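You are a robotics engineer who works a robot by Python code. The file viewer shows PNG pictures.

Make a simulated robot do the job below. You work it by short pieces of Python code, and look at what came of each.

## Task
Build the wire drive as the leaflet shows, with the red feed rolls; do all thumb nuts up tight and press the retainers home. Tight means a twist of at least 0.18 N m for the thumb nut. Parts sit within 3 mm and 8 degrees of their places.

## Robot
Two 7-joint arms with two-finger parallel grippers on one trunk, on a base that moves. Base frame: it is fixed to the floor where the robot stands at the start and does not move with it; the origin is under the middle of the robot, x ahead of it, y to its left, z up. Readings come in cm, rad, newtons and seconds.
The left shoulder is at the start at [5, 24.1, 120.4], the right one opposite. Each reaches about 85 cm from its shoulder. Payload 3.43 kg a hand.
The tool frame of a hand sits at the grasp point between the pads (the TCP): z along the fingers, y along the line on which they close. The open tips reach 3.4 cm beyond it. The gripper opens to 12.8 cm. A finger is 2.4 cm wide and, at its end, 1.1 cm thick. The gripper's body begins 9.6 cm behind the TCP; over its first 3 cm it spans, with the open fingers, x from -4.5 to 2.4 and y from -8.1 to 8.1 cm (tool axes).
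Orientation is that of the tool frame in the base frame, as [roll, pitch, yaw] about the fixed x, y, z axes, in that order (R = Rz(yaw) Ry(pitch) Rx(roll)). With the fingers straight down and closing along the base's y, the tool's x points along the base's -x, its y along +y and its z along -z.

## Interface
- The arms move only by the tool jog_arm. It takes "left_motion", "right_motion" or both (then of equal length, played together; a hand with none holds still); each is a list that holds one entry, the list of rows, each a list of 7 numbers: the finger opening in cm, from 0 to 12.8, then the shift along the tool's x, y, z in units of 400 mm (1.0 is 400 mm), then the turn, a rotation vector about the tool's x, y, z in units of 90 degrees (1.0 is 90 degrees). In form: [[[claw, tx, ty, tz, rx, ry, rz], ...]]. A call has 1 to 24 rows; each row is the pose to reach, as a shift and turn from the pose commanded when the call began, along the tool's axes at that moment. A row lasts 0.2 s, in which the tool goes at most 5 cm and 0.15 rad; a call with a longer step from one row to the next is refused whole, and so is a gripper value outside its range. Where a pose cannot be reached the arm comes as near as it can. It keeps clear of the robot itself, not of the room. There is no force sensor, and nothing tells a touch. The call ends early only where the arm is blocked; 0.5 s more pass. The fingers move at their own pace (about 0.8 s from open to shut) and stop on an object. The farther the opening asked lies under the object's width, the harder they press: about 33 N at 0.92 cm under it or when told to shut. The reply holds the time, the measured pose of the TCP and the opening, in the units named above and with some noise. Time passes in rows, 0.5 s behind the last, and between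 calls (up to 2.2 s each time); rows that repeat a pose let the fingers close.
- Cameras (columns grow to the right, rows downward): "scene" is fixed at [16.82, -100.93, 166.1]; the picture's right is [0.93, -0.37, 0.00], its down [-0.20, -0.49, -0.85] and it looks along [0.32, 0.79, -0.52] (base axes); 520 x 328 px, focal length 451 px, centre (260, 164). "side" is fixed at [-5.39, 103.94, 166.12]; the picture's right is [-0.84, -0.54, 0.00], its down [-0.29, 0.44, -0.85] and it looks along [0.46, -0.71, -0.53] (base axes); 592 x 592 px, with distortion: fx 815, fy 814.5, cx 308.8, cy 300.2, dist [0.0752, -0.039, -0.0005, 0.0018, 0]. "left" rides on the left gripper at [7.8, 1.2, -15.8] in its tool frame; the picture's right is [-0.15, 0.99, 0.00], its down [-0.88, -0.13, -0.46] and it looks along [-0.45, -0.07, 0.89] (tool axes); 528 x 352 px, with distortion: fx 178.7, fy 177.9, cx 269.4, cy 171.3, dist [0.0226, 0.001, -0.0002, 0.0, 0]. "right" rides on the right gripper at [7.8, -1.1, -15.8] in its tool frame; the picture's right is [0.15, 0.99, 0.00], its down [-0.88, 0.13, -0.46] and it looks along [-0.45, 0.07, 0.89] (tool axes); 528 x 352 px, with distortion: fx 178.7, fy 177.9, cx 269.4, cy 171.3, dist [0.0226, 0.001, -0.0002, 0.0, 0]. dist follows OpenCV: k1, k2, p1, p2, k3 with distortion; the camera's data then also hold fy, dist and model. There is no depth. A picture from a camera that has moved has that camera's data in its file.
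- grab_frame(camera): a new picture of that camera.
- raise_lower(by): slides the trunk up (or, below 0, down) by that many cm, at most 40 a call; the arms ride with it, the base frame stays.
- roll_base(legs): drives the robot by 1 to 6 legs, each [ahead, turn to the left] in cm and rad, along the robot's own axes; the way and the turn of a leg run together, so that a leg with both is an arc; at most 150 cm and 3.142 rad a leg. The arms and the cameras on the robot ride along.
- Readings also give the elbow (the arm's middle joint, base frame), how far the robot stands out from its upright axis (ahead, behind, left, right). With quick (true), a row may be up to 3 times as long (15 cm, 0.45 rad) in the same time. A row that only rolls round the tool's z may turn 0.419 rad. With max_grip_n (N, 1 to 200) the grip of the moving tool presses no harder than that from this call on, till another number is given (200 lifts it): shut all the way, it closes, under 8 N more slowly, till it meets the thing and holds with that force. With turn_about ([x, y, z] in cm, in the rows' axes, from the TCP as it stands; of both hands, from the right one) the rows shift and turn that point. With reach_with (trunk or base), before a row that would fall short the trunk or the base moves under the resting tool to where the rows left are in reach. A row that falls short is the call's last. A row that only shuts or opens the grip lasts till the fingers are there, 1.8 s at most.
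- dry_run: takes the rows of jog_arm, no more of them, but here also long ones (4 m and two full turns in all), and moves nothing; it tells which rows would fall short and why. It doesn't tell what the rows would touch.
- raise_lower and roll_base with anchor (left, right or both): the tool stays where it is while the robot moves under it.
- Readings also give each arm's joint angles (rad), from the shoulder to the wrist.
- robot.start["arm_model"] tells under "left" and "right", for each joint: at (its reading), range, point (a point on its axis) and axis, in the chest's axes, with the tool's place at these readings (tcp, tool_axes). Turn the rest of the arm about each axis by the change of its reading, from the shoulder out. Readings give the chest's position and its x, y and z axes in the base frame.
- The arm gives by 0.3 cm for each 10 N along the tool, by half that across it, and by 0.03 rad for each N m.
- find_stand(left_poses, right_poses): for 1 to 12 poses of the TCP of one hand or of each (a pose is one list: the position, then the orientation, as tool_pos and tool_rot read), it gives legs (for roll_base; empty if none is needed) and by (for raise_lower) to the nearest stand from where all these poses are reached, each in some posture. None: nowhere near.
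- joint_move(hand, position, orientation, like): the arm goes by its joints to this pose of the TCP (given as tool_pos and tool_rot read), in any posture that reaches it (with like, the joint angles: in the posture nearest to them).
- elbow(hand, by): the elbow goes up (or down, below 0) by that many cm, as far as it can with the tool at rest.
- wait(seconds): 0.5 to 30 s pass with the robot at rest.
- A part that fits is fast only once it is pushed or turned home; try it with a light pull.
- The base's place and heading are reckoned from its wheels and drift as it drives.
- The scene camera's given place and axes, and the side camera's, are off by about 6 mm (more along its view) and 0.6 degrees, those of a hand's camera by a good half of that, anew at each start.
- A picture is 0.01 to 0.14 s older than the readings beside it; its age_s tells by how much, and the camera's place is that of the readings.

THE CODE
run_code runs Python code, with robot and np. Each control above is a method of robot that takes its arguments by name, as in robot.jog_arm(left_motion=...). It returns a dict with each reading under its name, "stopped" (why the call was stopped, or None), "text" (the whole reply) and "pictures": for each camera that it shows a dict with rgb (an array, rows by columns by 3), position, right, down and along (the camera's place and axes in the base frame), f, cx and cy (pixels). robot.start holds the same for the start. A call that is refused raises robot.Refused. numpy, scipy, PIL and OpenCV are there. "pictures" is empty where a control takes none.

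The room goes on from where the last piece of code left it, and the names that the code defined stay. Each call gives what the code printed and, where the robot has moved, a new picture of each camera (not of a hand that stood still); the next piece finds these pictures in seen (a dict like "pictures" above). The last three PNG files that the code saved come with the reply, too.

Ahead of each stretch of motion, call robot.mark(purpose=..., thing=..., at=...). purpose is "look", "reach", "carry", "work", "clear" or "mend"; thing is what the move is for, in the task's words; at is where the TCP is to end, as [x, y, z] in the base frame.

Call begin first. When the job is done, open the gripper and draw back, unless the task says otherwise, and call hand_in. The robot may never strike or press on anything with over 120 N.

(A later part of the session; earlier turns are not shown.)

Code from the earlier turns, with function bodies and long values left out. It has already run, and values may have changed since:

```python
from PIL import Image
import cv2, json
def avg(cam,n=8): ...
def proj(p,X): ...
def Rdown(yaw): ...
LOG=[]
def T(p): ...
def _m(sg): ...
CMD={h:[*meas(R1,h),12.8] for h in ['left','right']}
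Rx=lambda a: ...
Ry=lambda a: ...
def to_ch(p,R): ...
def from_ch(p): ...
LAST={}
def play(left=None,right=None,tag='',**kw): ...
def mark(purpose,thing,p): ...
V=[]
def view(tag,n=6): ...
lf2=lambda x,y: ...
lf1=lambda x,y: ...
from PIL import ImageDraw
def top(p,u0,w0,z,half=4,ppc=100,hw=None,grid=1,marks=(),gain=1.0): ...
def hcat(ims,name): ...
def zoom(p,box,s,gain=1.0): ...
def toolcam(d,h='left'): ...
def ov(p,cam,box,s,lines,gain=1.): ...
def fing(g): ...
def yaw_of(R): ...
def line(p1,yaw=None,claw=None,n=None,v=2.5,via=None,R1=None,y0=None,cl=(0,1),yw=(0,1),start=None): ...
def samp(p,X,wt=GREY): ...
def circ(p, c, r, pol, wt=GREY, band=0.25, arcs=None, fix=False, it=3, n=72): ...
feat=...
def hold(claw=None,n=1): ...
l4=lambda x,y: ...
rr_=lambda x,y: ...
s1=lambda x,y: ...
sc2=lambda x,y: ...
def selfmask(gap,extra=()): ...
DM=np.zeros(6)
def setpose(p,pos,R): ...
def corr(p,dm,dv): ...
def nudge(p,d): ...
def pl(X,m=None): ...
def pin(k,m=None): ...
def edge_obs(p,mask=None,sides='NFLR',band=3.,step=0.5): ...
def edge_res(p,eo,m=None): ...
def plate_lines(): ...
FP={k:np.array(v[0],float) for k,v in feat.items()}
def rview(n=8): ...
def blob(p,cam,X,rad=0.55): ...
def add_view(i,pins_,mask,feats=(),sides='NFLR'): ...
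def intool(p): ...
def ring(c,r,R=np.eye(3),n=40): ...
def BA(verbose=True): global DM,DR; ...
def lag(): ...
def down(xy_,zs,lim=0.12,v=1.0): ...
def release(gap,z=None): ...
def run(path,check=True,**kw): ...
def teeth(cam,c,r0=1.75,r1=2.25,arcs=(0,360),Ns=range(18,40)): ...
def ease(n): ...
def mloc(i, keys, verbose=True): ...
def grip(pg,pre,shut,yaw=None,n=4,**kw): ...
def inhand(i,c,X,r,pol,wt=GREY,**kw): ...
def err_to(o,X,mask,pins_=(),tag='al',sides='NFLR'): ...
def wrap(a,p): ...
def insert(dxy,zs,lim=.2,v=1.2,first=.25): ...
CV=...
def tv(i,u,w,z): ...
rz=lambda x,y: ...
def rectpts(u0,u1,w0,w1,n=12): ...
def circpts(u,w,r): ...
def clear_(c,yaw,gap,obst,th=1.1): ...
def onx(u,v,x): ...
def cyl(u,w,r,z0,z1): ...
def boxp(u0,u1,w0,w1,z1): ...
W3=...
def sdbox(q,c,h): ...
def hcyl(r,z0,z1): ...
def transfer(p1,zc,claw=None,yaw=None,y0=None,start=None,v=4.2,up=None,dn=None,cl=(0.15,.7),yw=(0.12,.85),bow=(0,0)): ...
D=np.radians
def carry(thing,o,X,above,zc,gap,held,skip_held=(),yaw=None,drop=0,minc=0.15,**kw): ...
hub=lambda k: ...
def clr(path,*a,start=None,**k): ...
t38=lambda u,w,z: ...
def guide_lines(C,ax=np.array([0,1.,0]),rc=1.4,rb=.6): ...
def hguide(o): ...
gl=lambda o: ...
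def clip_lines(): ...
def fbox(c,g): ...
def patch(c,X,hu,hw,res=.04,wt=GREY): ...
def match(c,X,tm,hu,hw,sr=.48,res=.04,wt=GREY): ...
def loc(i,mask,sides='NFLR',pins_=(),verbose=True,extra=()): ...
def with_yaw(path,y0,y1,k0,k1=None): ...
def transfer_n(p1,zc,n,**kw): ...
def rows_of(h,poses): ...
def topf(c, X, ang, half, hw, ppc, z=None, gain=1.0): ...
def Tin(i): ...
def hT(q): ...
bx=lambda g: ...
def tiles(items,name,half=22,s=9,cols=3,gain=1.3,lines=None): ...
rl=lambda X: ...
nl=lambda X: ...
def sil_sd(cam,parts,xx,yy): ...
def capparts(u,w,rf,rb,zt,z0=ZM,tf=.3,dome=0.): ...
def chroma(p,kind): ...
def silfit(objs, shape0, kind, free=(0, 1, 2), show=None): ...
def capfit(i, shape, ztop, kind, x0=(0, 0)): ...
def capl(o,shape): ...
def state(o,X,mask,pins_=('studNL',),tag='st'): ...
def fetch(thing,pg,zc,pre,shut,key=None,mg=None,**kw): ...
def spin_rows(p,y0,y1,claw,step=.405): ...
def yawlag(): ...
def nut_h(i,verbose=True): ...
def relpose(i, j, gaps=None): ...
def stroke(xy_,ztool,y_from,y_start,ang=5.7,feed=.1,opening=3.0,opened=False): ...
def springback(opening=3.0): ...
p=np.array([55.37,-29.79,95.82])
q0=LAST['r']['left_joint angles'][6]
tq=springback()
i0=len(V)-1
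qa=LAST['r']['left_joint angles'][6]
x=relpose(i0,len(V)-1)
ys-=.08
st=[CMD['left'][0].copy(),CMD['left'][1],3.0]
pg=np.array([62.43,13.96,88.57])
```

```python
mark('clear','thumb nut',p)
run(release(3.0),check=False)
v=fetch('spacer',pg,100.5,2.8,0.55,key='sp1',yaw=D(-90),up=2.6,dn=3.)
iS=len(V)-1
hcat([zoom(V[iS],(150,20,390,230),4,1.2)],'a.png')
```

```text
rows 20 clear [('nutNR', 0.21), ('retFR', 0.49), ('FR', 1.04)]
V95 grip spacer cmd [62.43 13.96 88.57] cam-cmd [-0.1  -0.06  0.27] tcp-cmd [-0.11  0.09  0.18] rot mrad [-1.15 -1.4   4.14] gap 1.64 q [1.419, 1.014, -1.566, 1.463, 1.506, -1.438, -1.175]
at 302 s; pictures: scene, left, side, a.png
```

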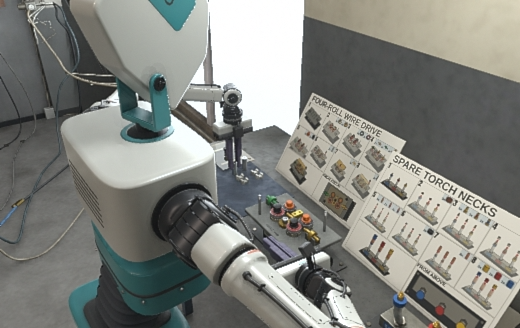

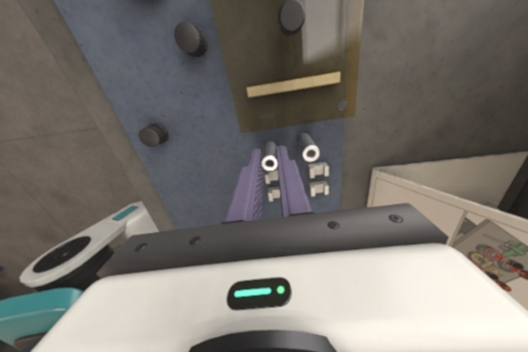

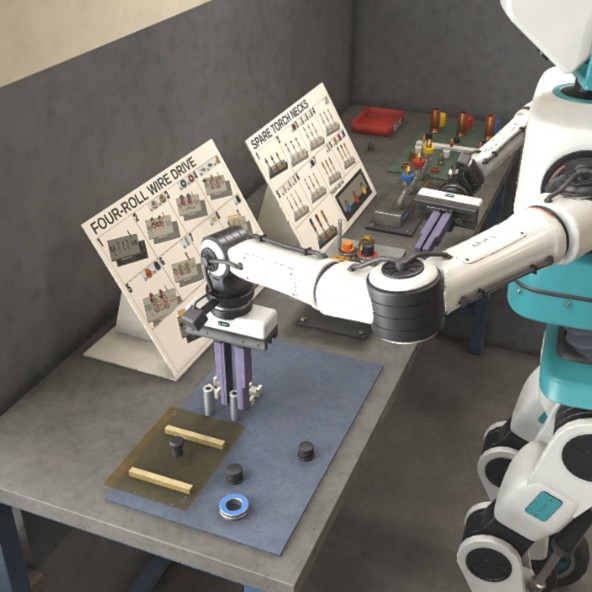

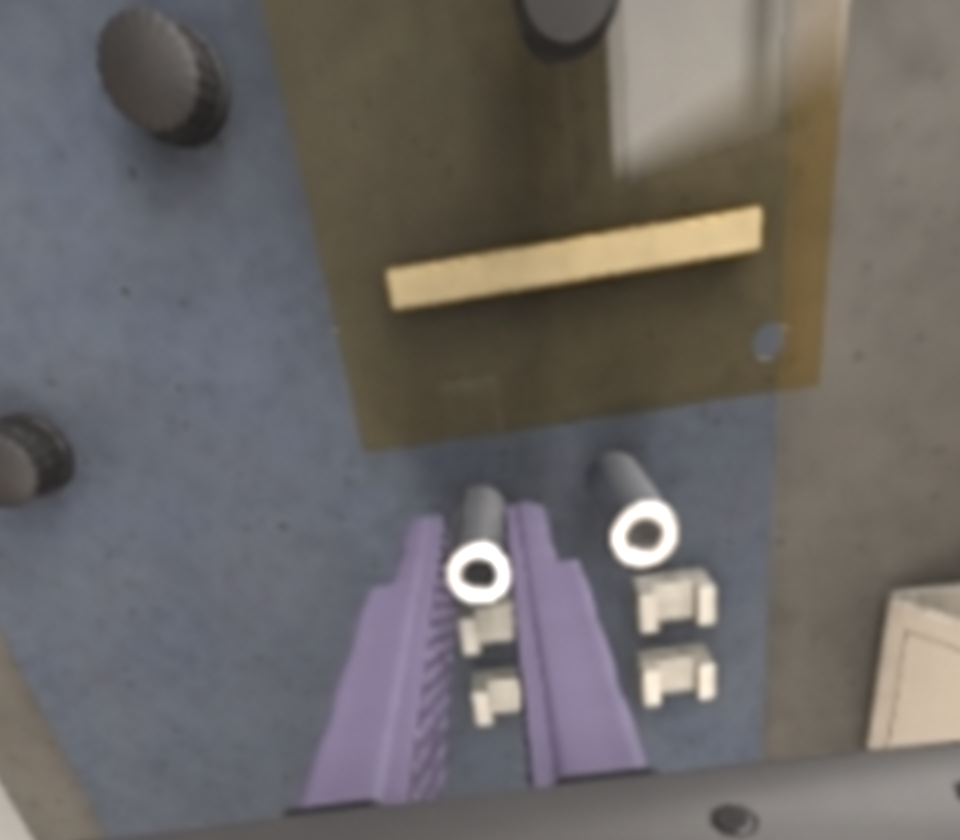

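```python
print(feat['sp1'],feat['sp2'],feat['covh'])
c=mloc(iS,['sp2']);CV[iS]=c
for r_,pol in ((.42,1),(.78,-1)):
    print(circ(c,FP['sp1'],r_,pol),circ(c,FP['sp2'],r_,pol))
oS=inhand(iS,c,FP['sp1'],.42,1)
c0=corr(V[iS],DM,np.zeros(6));print(c0['tp']-V[iS]['cmd'][0])
L=[ring([*FP['sp1'][:2],z],.8) for z in (82.2,87.17)]+[ring([*FP['sp2'][:2],z],.8) for z in (82.2,87.17)]+[ring(FP['sp1'],.42),ring(FP['sp2'],.42)]
hcat([ov(V[iS],c,np.array((245,120,330,185)),12,L,1.1)],'a.png')
for i in (38,39,42,47,52,53):
    try: print(i,CV[i]['tp']-V[i]['cmd'][0])
    except Exception as e: print(i,'none')
```

```text
([62.49, 14.01, 87.08], 0.4, 1, array([0.33, 0.33, 0.33])) ([66.85, 14.5, 87.08], 0.4, 1, array([0.33, 0.33, 0.33])) ([60.65, 33.69, 83.6], 0.45, 1, array([0.33, 0.33, 0.33]))
  mloc 95 [62.38 13.93 88.83] true-cmd [-0.05 -0.03  0.26] rot [-1.13 -1.42  4.19] ['sp2'] [ 0. -0.]
(array([62.34, 13.96, 87.17]), np.float64(0.438087901743584), 0.016309642385460767) (array([66.76, 14.44, 87.18]), np.float64(0.4472600192269005), 0.01499325023086244)
(array([62.33, 13.96, 87.17]), np.float64(0.8760145435773645), 0.018396141668175648) (array([66.77, 14.43, 87.18]), np.float64(0.8972701164650178), 0.029499328741578568)
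  part [62.34 13.96 87.17] r 0.44 0.016 in hand [ 0.03 -0.05  1.66]
[-0.1  -0.06  0.27]
38 [-0.01 -0.1  -0.14]
39 [ 0.12 -0.05 -0.02]
42 [ 0.03 -0.01 -0.02]
47 [ 0.01 -0.2   0.18]
52 none
53 none
at 302 s; pictures: a.png
```

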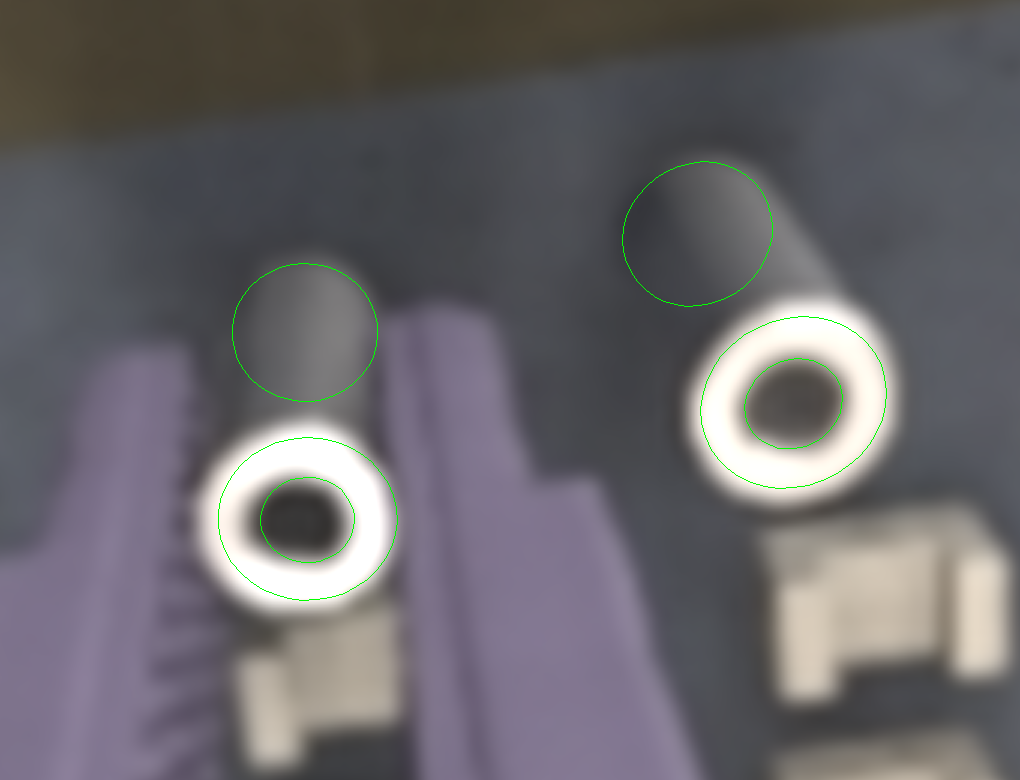

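```python
oS=np.array([0.03,-0.04,6.6]);XS=pin('studFR')
carry('spacer',oS,XS,0.5,103.4,1.64,hcyl(.87,1.6,6.6),drop=6.48,up=3.,dn=.5)
SM=selfmask(1.64,[(-1,1,-1,1,1.4,6.7)])
e,c=err_to(oS,XS,SM,pins_=('studNL',))
iH=len(V)-1
q=np.round(proj(c,XS)).astype(int).ravel();box=np.array((q[0]-35,q[1]-40,q[0]+35,q[1]+40))
gb=c['tp']+c['tR']@oS;gt=c['tp']+c['tR']@(oS-[0,0,4.97])
L=[ring(gb,.85),ring(gt,.85),ring(gt,.45),ring(XS,.4),ring([*XS[:2],89.13],.4)]
im1=ov(V[iH],c,box,10,L,1.1)
cr=rview();q=np.round(proj(cr,XS)).astype(int).ravel();box=np.array((q[0]-35,q[1]-40,q[0]+35,q[1]+40))
hcat([im1,ov(cr,cr,box,10,L,1.1)],'a.png')
print(circ(c,gt,.44,1),gt)
```

```text
rows 21 clear [('studFR', 0.5), ('sp2', 1.63), ('cradles', 2.09)]
V96 al cmd [ 62.69 -33.75 102.71] cam-cmd [0.03 0.05 0.02] tcp-cmd [0.08 0.13 0.04] rot mrad [-1.86 -0.46  4.7 ] gap 1.64 q [1.684, -0.148, -1.492, 1.03, 1.635, -1.679, -0.438]
  loc 96 tool [ 62.94 -33.56 102.67] true-cmd [ 0.25  0.19 -0.04] rot [-1.76 -2.3   6.89] n 86 rms 0.3 pts [(-4.0, -0.2), (0.5, 0.2), (0.3, -0.3)]
  part [ 62.91 -33.54  96.07] target [ 62.73 -33.7   95.61] err [0.18 0.16 0.46]
(array([ 62.92, -33.48, 101.04]), np.float64(0.449390456531839), 0.028307990548860535) [ 62.9  -33.54 101.04]
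at 307 s; pictures: scene, left, side, a.png
```

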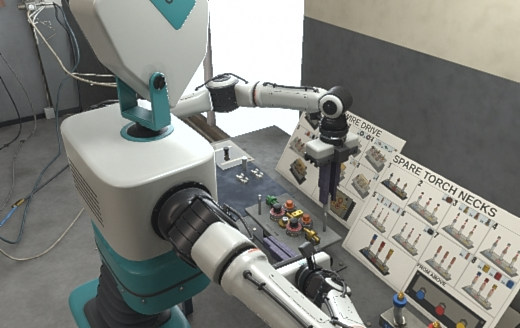

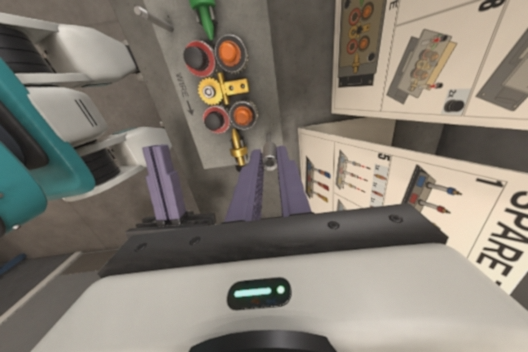

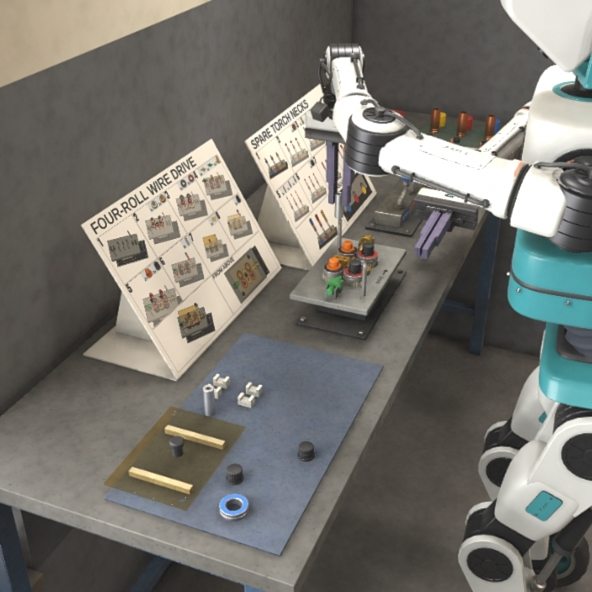

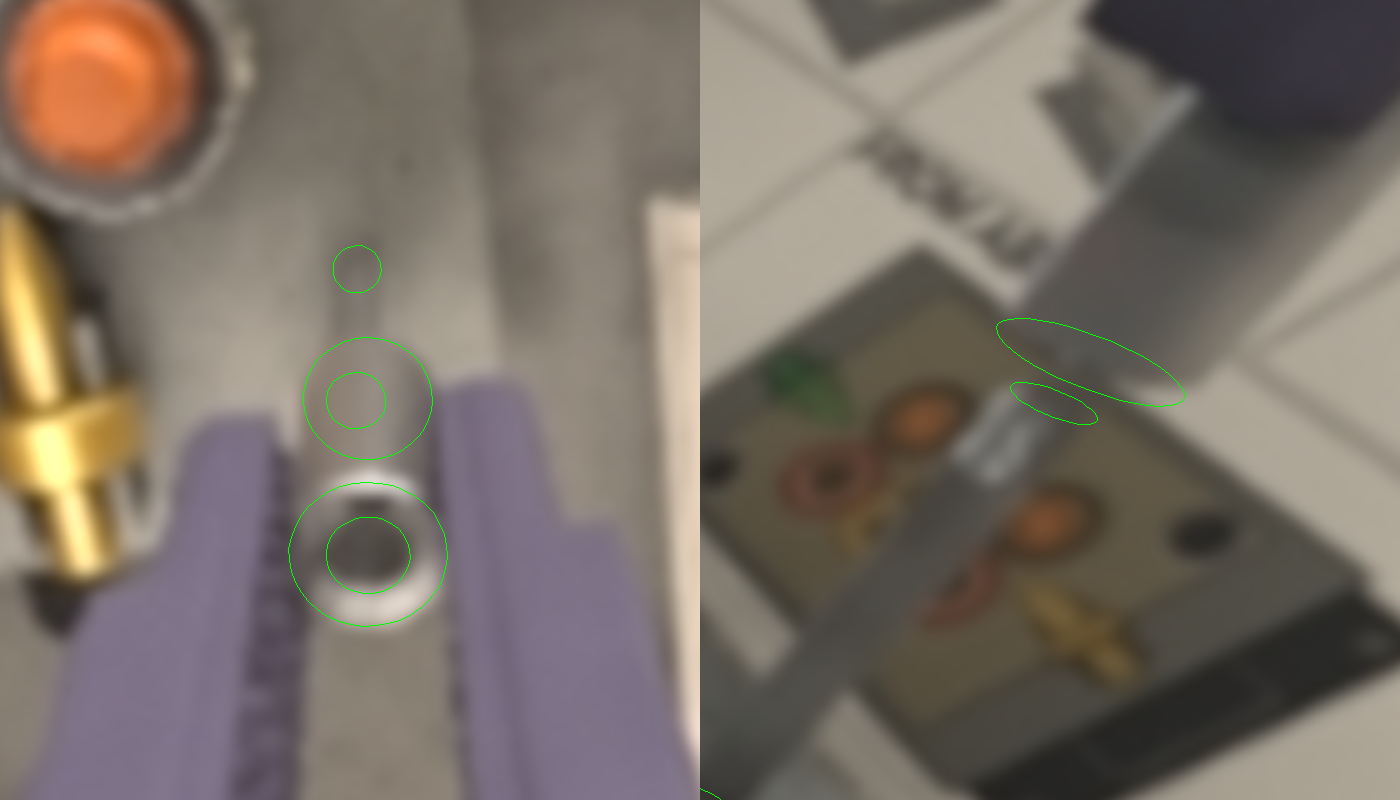

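```python
c=loc(iH,SM);CV[iH]=c;gb=c['tp']+c['tR']@oS;print(gb-XS)
def facing(cam,X,half=2.5,z0=-5,z1=5,ppc=60,gain=1.):
    d=np.array(X)-cam['position'];d[2]=0;d/=np.linalg.norm(d);t=np.array([d[1],-d[0],0])
    s=np.arange(-half,half,1/ppc);z=np.arange(z1,z0,-1/ppc);P=np.array(X)+s[None,:,None]*t+z[:,None,None]*np.array([0,0,1.])
    px=proj(cam,P.reshape(-1,3)).astype(np.float32).reshape(len(z),len(s),2)
    A=cv2.remap(cam['rgbf'],px[...,0],px[...,1],cv2.INTER_LANCZOS4)
    im=Image.fromarray(np.clip(A*gain,0,255).astype(np.uint8));dr=ImageDraw.Draw(im)
    for k in np.arange(-2,2.1,.5): dr.line([(k+half)*ppc,0,(k+half)*ppc,8],fill=(255,255,0));dr.line([(k+half)*ppc,z1*ppc-4,(k+half)*ppc,z1*ppc+4],fill=(255,255,0))
    return im,A,s,z,t
cs=T(avg('side',12));cc=T(avg('scene',12));cr=rview(12)
out=[]
for cam in (cr,cs,cc):
    im,A,s,z,t=facing(cam,XS,gain=1.5,ppc=80);out.append(im);print(t)
hcat(out,'a.png')
```

```text
loc 96 tool [ 62.93 -33.6  102.59] true-cmd [ 0.24  0.15 -0.11] rot [-1.81 -1.32  6.11] n 86 rms 0.28 pts [(0.3, 0.0), (0.0, -0.6)]
[0.17 0.12 0.39]
[ 0.62 -0.78  0.  ]
[-0.94 -0.34  0.  ]
[ 0.73 -0.69  0.  ]
at 307 s; pictures: a.png
```

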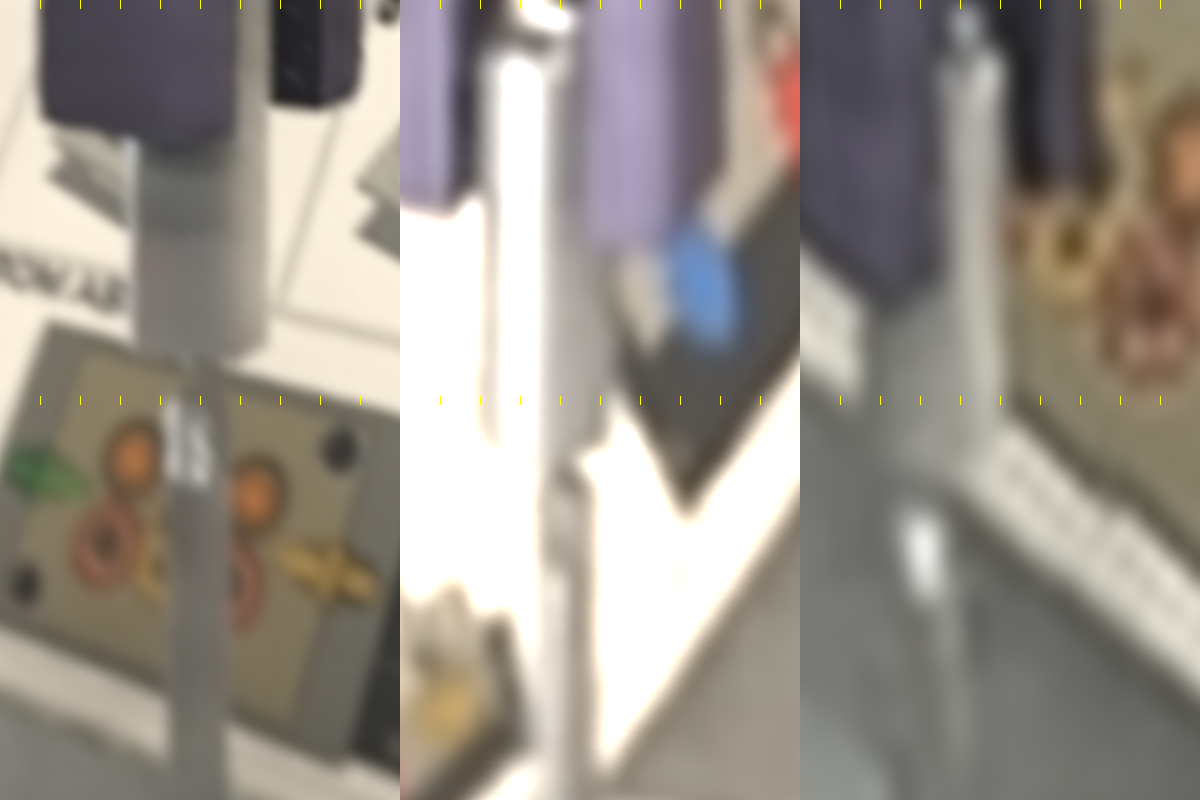

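```python
mark('carry','spacer',[62.52,-33.87,95.7])
ok=insert((-.17,-.12),[101.6,96.1],lim=.2,v=1.5,first=.1)
print(ok)
if ok:
    c,g=state(oS,np.array([*XS[:2],89.13]),SM,pins_=())
```

```text
cmd [ 62.52 -33.87 101.6 ] cam-cmd [ 0.03 -0.13  0.07] tcp-cmd [ 0.12  0.07 -0.06] rot [-0.88 -0.07  6.25] gap 1.64
  cmd [ 62.52 -33.87  96.1 ] cam-cmd [ 0.08 -0.    0.03] tcp-cmd [-0.06  0.1   0.05] rot [-1.66 -1.98  4.94] gap 1.64
True
V97 st cmd [ 62.52 -33.87  96.1 ] cam-cmd [ 0.08 -0.    0.03] tcp-cmd [-0.06  0.1   0.05] rot mrad [-1.66 -1.98  4.94] gap 1.64 q [1.58, -0.14, -1.573, 1.07, 1.58, -1.571, -0.417]
   tool [ 62.69 -33.79  95.9 ] lag [ 0.17  0.08 -0.2 ] F~-7 N part [ 62.66 -33.78  89.3 ] err [-0.07 -0.07  0.17]
at 309 s; pictures: scene, left, side
```

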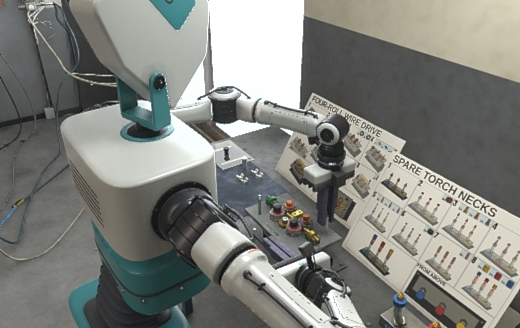

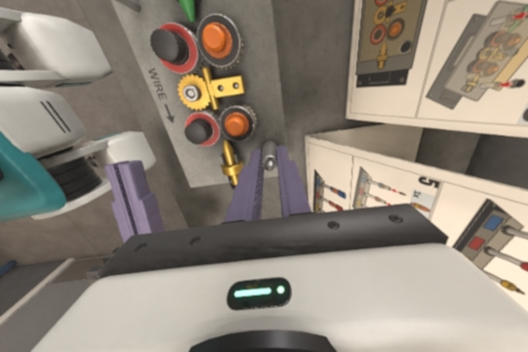

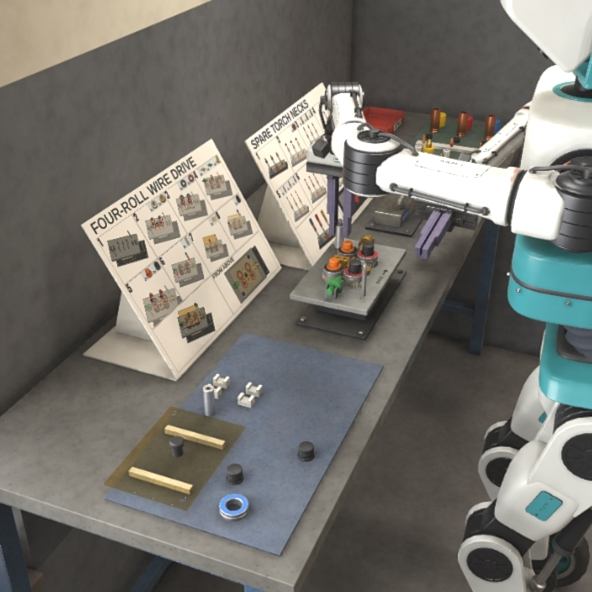

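```python
down([62.54,-33.85],[95.68],v=.5)
mark('clear','spacer',[62.54,-33.85,100.5])
run(release(2.8),check=False)
W3['spFR']=cyl(*XS[:2],.87,89.13,94.1)
pg=np.array([66.77,14.44,88.6])
path=transfer(pg,100.5,claw=2.8,yaw=D(-20),v=4.0,up=3.6,dn=3.);print(len(path),clr(path,skip=['sp2']))
assert clr(path,skip=['sp2'])[0][1]>.2
mark('reach','spacer',pg);run(path);view('preSp2',8)
run([(pg,path[-1][1],.55)],check=False);W3.pop('sp2');view('grip spacer',8);iS=len(V)-1
```

```text
cmd [ 62.54 -33.85  95.68] cam-cmd [-0.05 -0.2   0.26] tcp-cmd [0.03 0.03 0.15] rot [-1.68 -1.15  2.84] gap 1.64
contact at 95.68
22 [('spFR', 0.42), ('studFR', 0.87), ('cradles', 1.47)]
V98 preSp2 cmd [66.77 14.44 88.6 ] cam-cmd [ 0.05 -0.16  0.1 ] tcp-cmd [ 0.11 -0.01  0.01] rot mrad [-0.87 -1.17  0.66] gap 2.82 q [1.429, 0.869, -1.578, 1.208, 1.529, -1.429, -0.066]
V99 grip spacer cmd [66.77 14.44 88.6 ] cam-cmd [ 0.05 -0.17  0.08] tcp-cmd [ 0.11 -0.01  0.  ] rot mrad [-0.8  -1.26  0.51] gap 1.63 q [1.429, 0.869, -1.578, 1.21, 1.527, -1.429, -0.066]
at 316 s; pictures: scene, left, side
```

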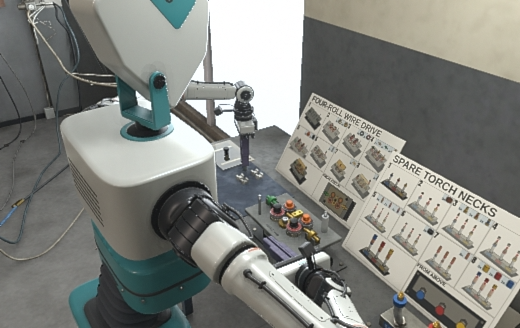

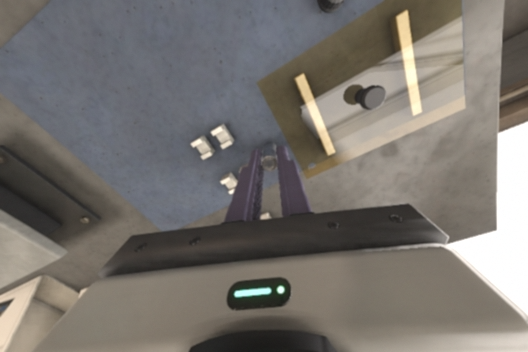

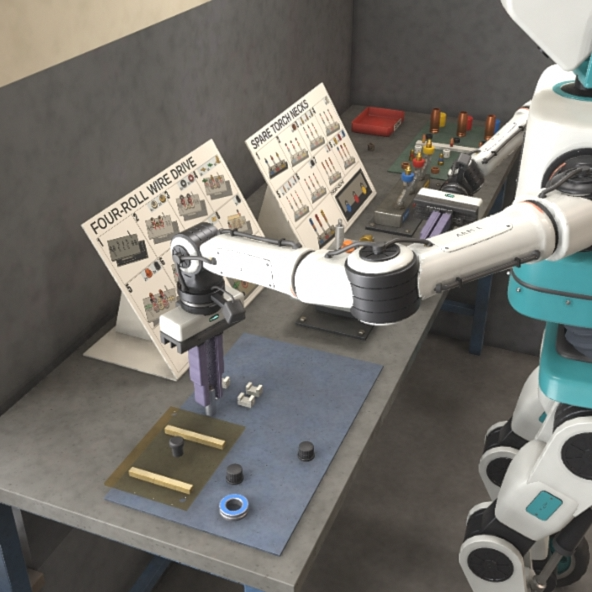

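```python
c=mloc(iS-1,['sp2']);CV[iS-1]=c
c=corr(V[iS],DM,c['dv']);CV[iS]=c
for r_,pol in ((.44,1),(.87,-1),(.87,1)):
    print(circ(CV[iS-1],FP['sp2'],r_,pol),circ(c,FP['sp2'],r_,pol))
L=[ring([*FP['sp2'][:2],z],.86) for z in (82.2,87.17)]+[ring(FP['sp2'],.45)]
hcat([ov(V[iS-1],CV[iS-1],np.array((245,130,295,185)),12,L,1.6),ov(V[iS],c,np.array((245,130,295,185)),12,L,1.6)],'a.png')
hcat([zoom(V[iS-1],(250,0,490,190),5,1.2)],'b.png')
hcat([zoom(V[95],(200,0,380,140),6,1.2)],'c.png')
print(CV[iS-1]['tR'].T@(FP['sp2']-CV[iS-1]['tp']))
```

```text
mloc 98 [66.82 14.28 88.7 ] true-cmd [ 0.05 -0.16  0.1 ] rot [-0.87 -1.17  0.66] [] []
(array([66.59, 14.31, 87.18]), np.float64(0.5067857199421525), 0.07152819917086807) (array([66.69, 14.53, 87.18]), np.float64(0.49133990466071525), 0.12688191741035)
(array([66.77, 14.42, 87.18]), np.float64(0.8814932520356649), 0.04408490134051598) (array([66.7 , 14.28, 87.18]), np.float64(0.8998658126398995), 0.05927061823680527)
(array([66.73, 14.69, 87.18]), np.float64(0.6777598533601266), 0.09518688972952762) (array([66.66, 14.38, 87.18]), np.float64(0.6326116850127472), 0.08172792313671298)
[0.11 0.14 1.53]
at 316 s; pictures: a.png, b.png, c.png
```

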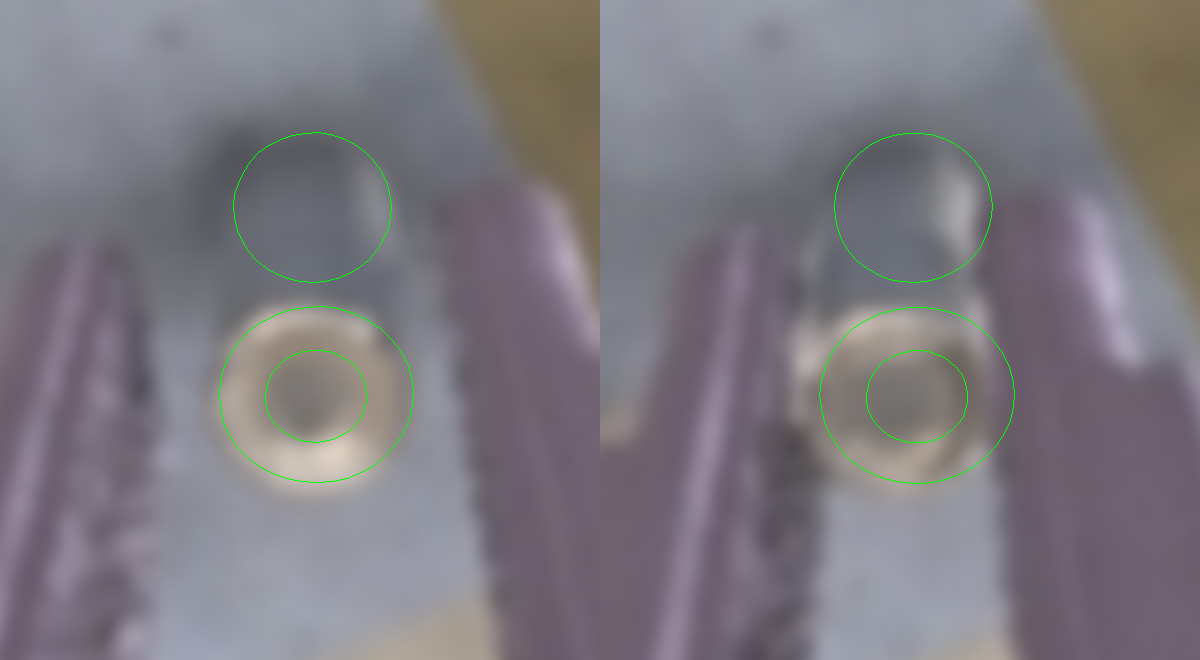

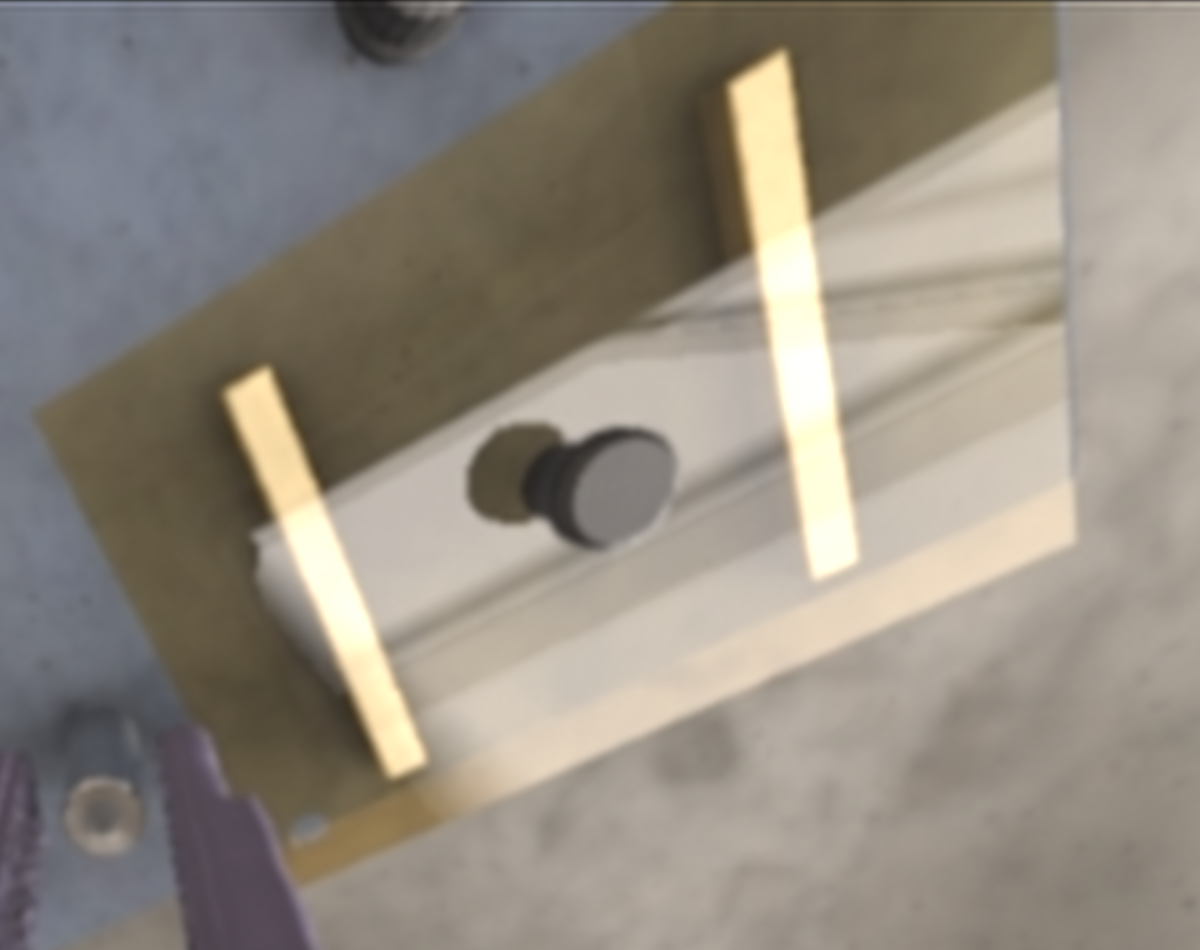

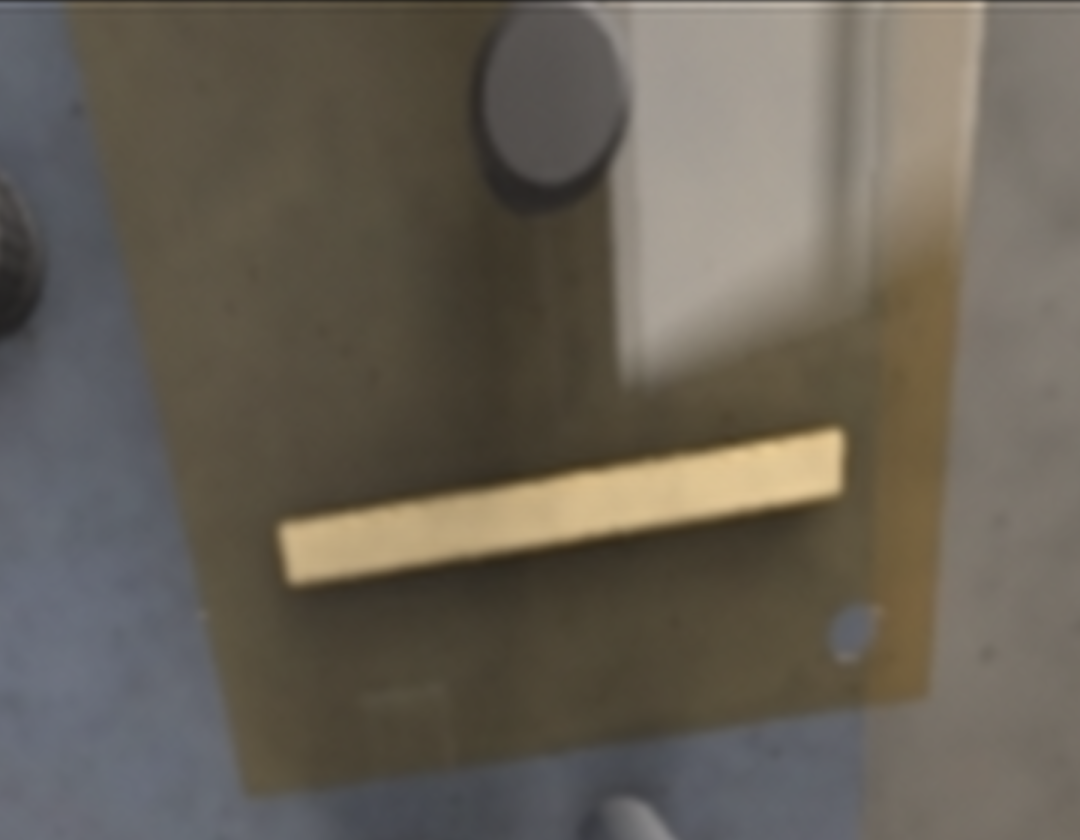

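```python
oS=np.array([0.10,-0.04,6.52]);XS=pin('studNL')
BIAS=np.array([.1,.05,0])
YC=np.arctan2(5.2,7.8)
carry('spacer',oS,XS,0.55,103.3,1.63,hcyl(.87,1.5,6.52),yaw=YC,drop=6.48,up=3.,dn=.5)
SM=selfmask(1.63,[(-1,1.1,-1,1,1.4,6.7)])
e,c=err_to(oS,XS,SM);iH=len(V)-1;CV[iH]=c
gb=c['tp']+c['tR']@oS;gt=c['tp']+c['tR']@(oS-[0,0,4.97])
q=np.round(proj(c,XS)).astype(int).ravel();box=np.array((q[0]-30,q[1]-35,q[0]+30,q[1]+35))
L=[ring(gb,.85),ring(gt,.85),ring(gt,.45),ring(XS,.4),ring([*XS[:2],89.13],.4)]
hcat([ov(V[iH],c,box,10,L,1.1)],'b.png')
cs=T(avg('side',12));cc=T(avg('scene',12));cr=rview(12)
out=[]
for cam in (cr,cs,cc):
    im,A,s,z,t=facing(cam,XS,gain=1.2,ppc=80);out.append(im);print(t,t@e)
hcat(out,'a.png')
```

```text
rows 17 clear [('studNL', 0.55), ('cradles', 2.14), ('nutNL', 4.05)]
V100 al cmd [ 52.3  -18.06 102.68] cam-cmd [-0.06  0.02  0.04] tcp-cmd [-0.03  0.11  0.03] rot mrad [-4.06  0.11  5.16] gap 1.63 q [1.73, 0.471, -1.525, 1.918, 1.745, -1.63, 1.988]
  loc 100 tool [ 52.3  -18.   102.66] true-cmd [-0.    0.07 -0.02] rot [-4.82  1.68  4.51] n 108 rms 0.42 pts [(0.1, -0.4), (0.4, -0.3)]
  part [ 52.23 -18.12  96.14] target [ 52.34 -18.1   95.61] err [-0.11 -0.01  0.53]
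[ 0.96 -0.28  0.  ] -0.10571032597616514
[-0.95 -0.3   0.  ] 0.11224870580746643
[ 0.84 -0.54  0.  ] -0.08870818890440595
at 320 s; pictures: scene, left, side, b.png, a.png
```

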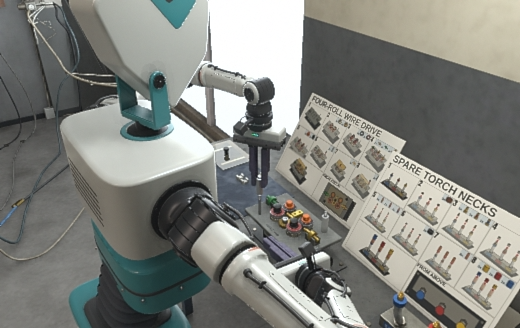

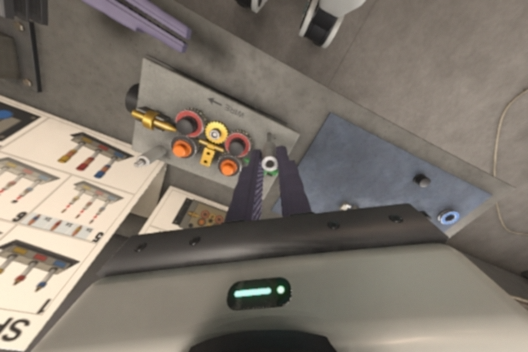

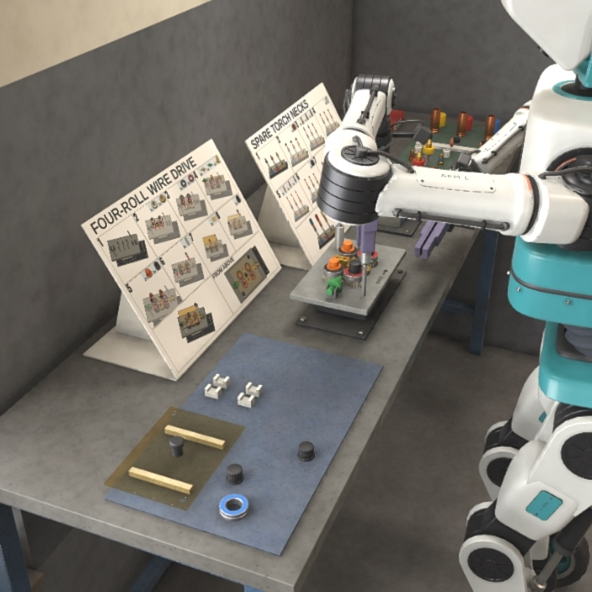

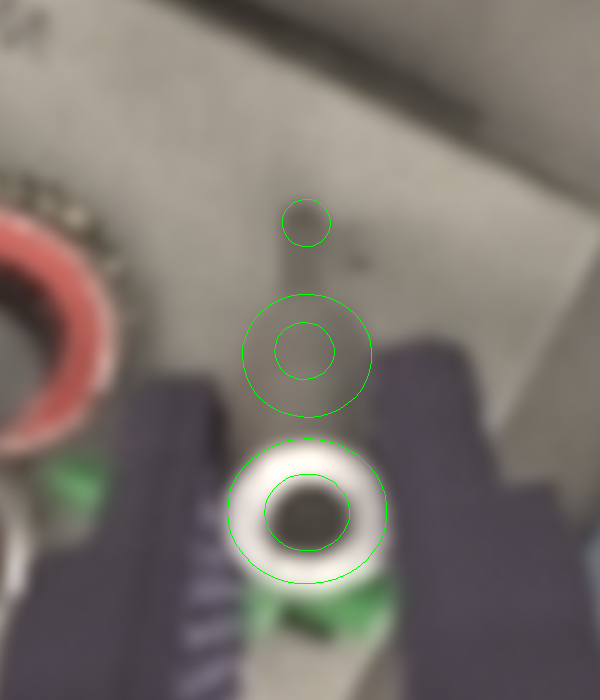

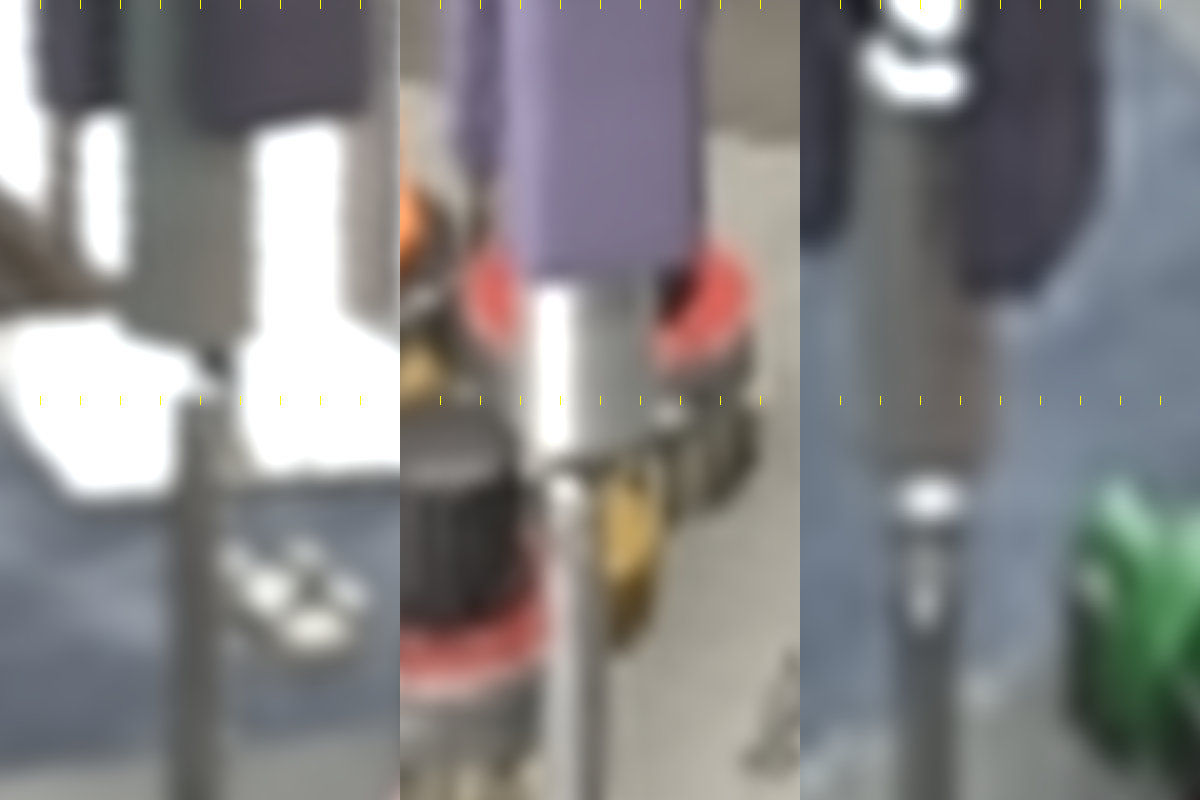

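```python
mark('carry','spacer',[52.39,-18.06,95.7])
ok=insert((.09,0.0),[101.5,95.72],lim=.2,v=1.5,first=.1)
print(ok)
c,g=state(oS,np.array([*XS[:2],89.13]),SM,pins_=());CV[len(V)-1]=c
```

```text
cmd [ 52.39 -18.06 101.5 ] cam-cmd [0.03 0.03 0.14] tcp-cmd [-0.02  0.06  0.02] rot [-4.63  0.21  6.2 ] gap 1.63
  cmd [ 52.39 -18.06  95.72] cam-cmd [ 0.09 -0.03 -0.02] tcp-cmd [ 0.04 -0.07 -0.14] rot [-1.76  4.39  2.11] gap 1.63
True
V101 st cmd [ 52.39 -18.06  95.72] cam-cmd [ 0.09 -0.03 -0.02] tcp-cmd [ 0.04 -0.07 -0.14] rot mrad [-1.76  4.39  2.11] gap 1.63 q [1.602, 0.469, -1.614, 1.932, 1.59, -1.532, 1.993]
   tool [ 52.53 -18.08  95.64] lag [ 0.14 -0.01 -0.08] F~-3 N part [ 52.41 -18.19  89.12] err [ 0.07 -0.08 -0.01]
at 322 s; pictures: scene, left, side
```

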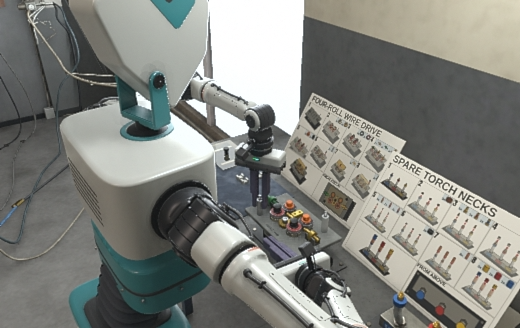

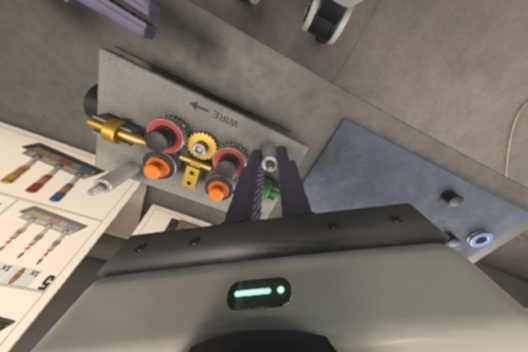

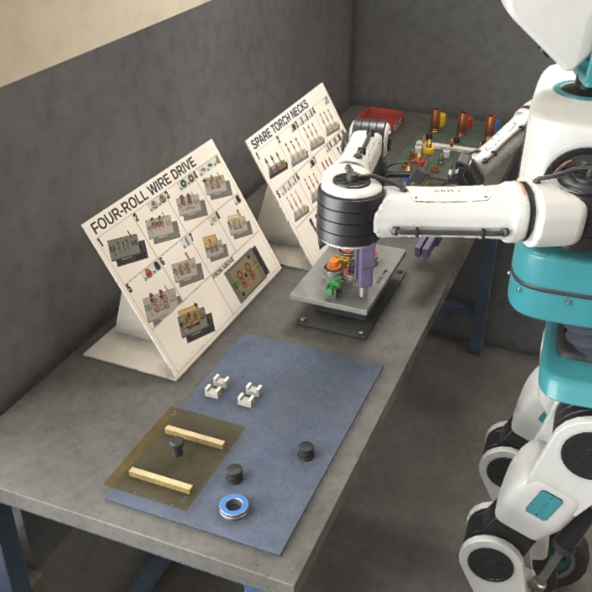

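```python
ims=[];cams={}
for i in (38,42,53,59,95,98,35,32):
    c=CV[i] if i in CV else corr(V[i],DM,np.zeros(6));cams[i]=c
    q=proj(c,np.array([65.8,26,86.3])).ravel();print(i,i in CV,q.round(0),c['position'].round(1))
    ims.append(top(c,65.8,26,86.3,half=2.5,ppc=60,gain=1.3))
hcat(ims[:4],'a.png');hcat(ims[4:],'b.png')
```

```text
38 True [195. -66.] [ 69.5  16.4 105.3]
42 True [ 283. -135.] [ 63.6  16.6 102.3]
53 False [556. 118.] [ 59.1   3.1 102.2]
59 False [250. 279.] [ 41.   32.5 102.2]
95 True [291.  15.] [ 63.5  21.9 104.6]
98 True [375.  97.] [ 59.8  18.1 104.5]
35 True [303. 251.] [ 47.6  17.9 101.9]
32 True [503. 181.] [ 47.1  10.4 101.9]
at 322 s; pictures: a.png, b.png
```

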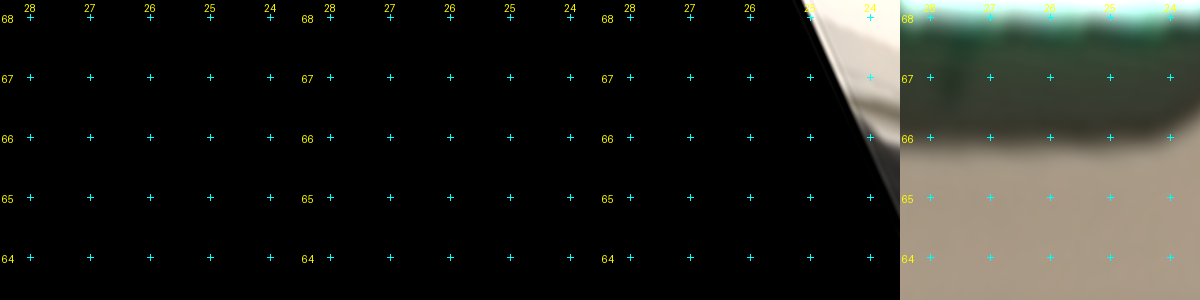

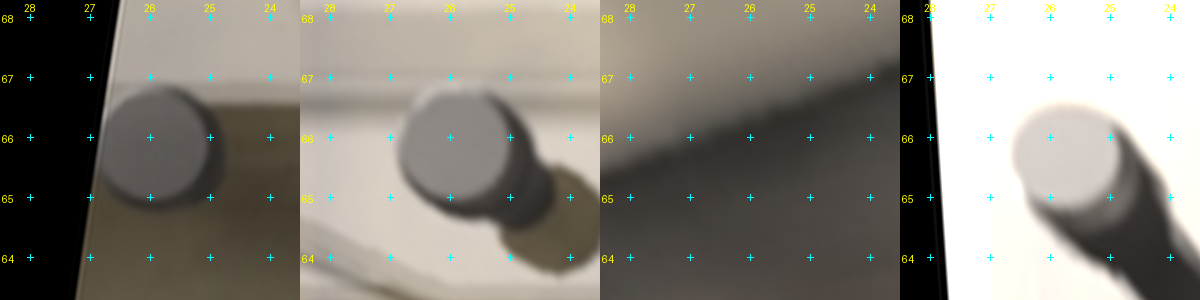

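```python
obs=[]
for i,arcs in ((95,[(150,360),(0,20)]),(98,[(120,330)]),(32,[(150,300)])):
    for z in (86.3,86.1,85.9):
        cc_,r_,e_=circ(cams[i],[65.88,25.9,z],.9,-1,arcs=arcs,band=.3);print(i,z,cc_,round(r_,2),round(e_,3))
for i in (95,98,38,42):
    for z in (83.65,83.4):
        print(i,z,circ(cams[i],[71.1,18.1,z],.45,-1,wt=np.array([-.5,0,.5])))
cs=T(avg('side',12))
im,A,s,z,t=facing(cs,[65.9,25.95,85],half=2.5,z0=-3.5,z1=3.5,ppc=100,gain=1.6)
hcat([im,top(cams[95],70.5,18.5,83.6,half=3.5,ppc=100,gain=1.4)],'a.png')
```

```text
95 86.3 [65.87 25.94 86.3 ] 0.89 0.0
95 86.1 [65.89 25.98 86.1 ] 0.9 0.0
95 85.9 [65.92 26.03 85.9 ] 0.91 0.0
98 86.3 [65.86 25.88 86.3 ] 0.88 0.015
98 86.1 [65.93 25.97 86.1 ] 0.89 0.015
98 85.9 [66.   26.06 85.9 ] 0.9 0.013
32 86.3 [65.69 25.71 86.3 ] 0.87 0.015
32 86.1 [65.93 25.91 86.1 ] 0.88 0.014
32 85.9 [66.16 26.1  85.9 ] 0.88 0.014
95 83.65 (array([71.  , 18.2 , 83.65]), np.float64(0.42028956181899596), 0.02648556708941797)
95 83.4 (array([71.09, 18.16, 83.4 ]), np.float64(0.4255251022281808), 0.027864604274518676)
98 83.65 (array([70.99, 18.13, 83.65]), np.float64(0.3954227889113483), 0.03108942621779466)
98 83.4 (array([71.13, 18.13, 83.4 ]), np.float64(0.4003884253752659), 0.03049718872283434)
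38 83.65 (array([71.03, 18.06, 83.65]), np.float64(0.4475243816475205), 0.014688568841952835)
38 83.4 (array([71.04, 18.08, 83.4 ]), np.float64(0.45261663121393825), 0.014688589674340497)
42 83.65 (array([70.93, 18.07, 83.65]), np.float64(0.4153899950667793), 0.015667698448984666)
42 83.4 (array([71.03, 18.09, 83.4 ]), np.float64(0.42079392245328645), 0.015514815955081597)
at 322 s; pictures: a.png
```

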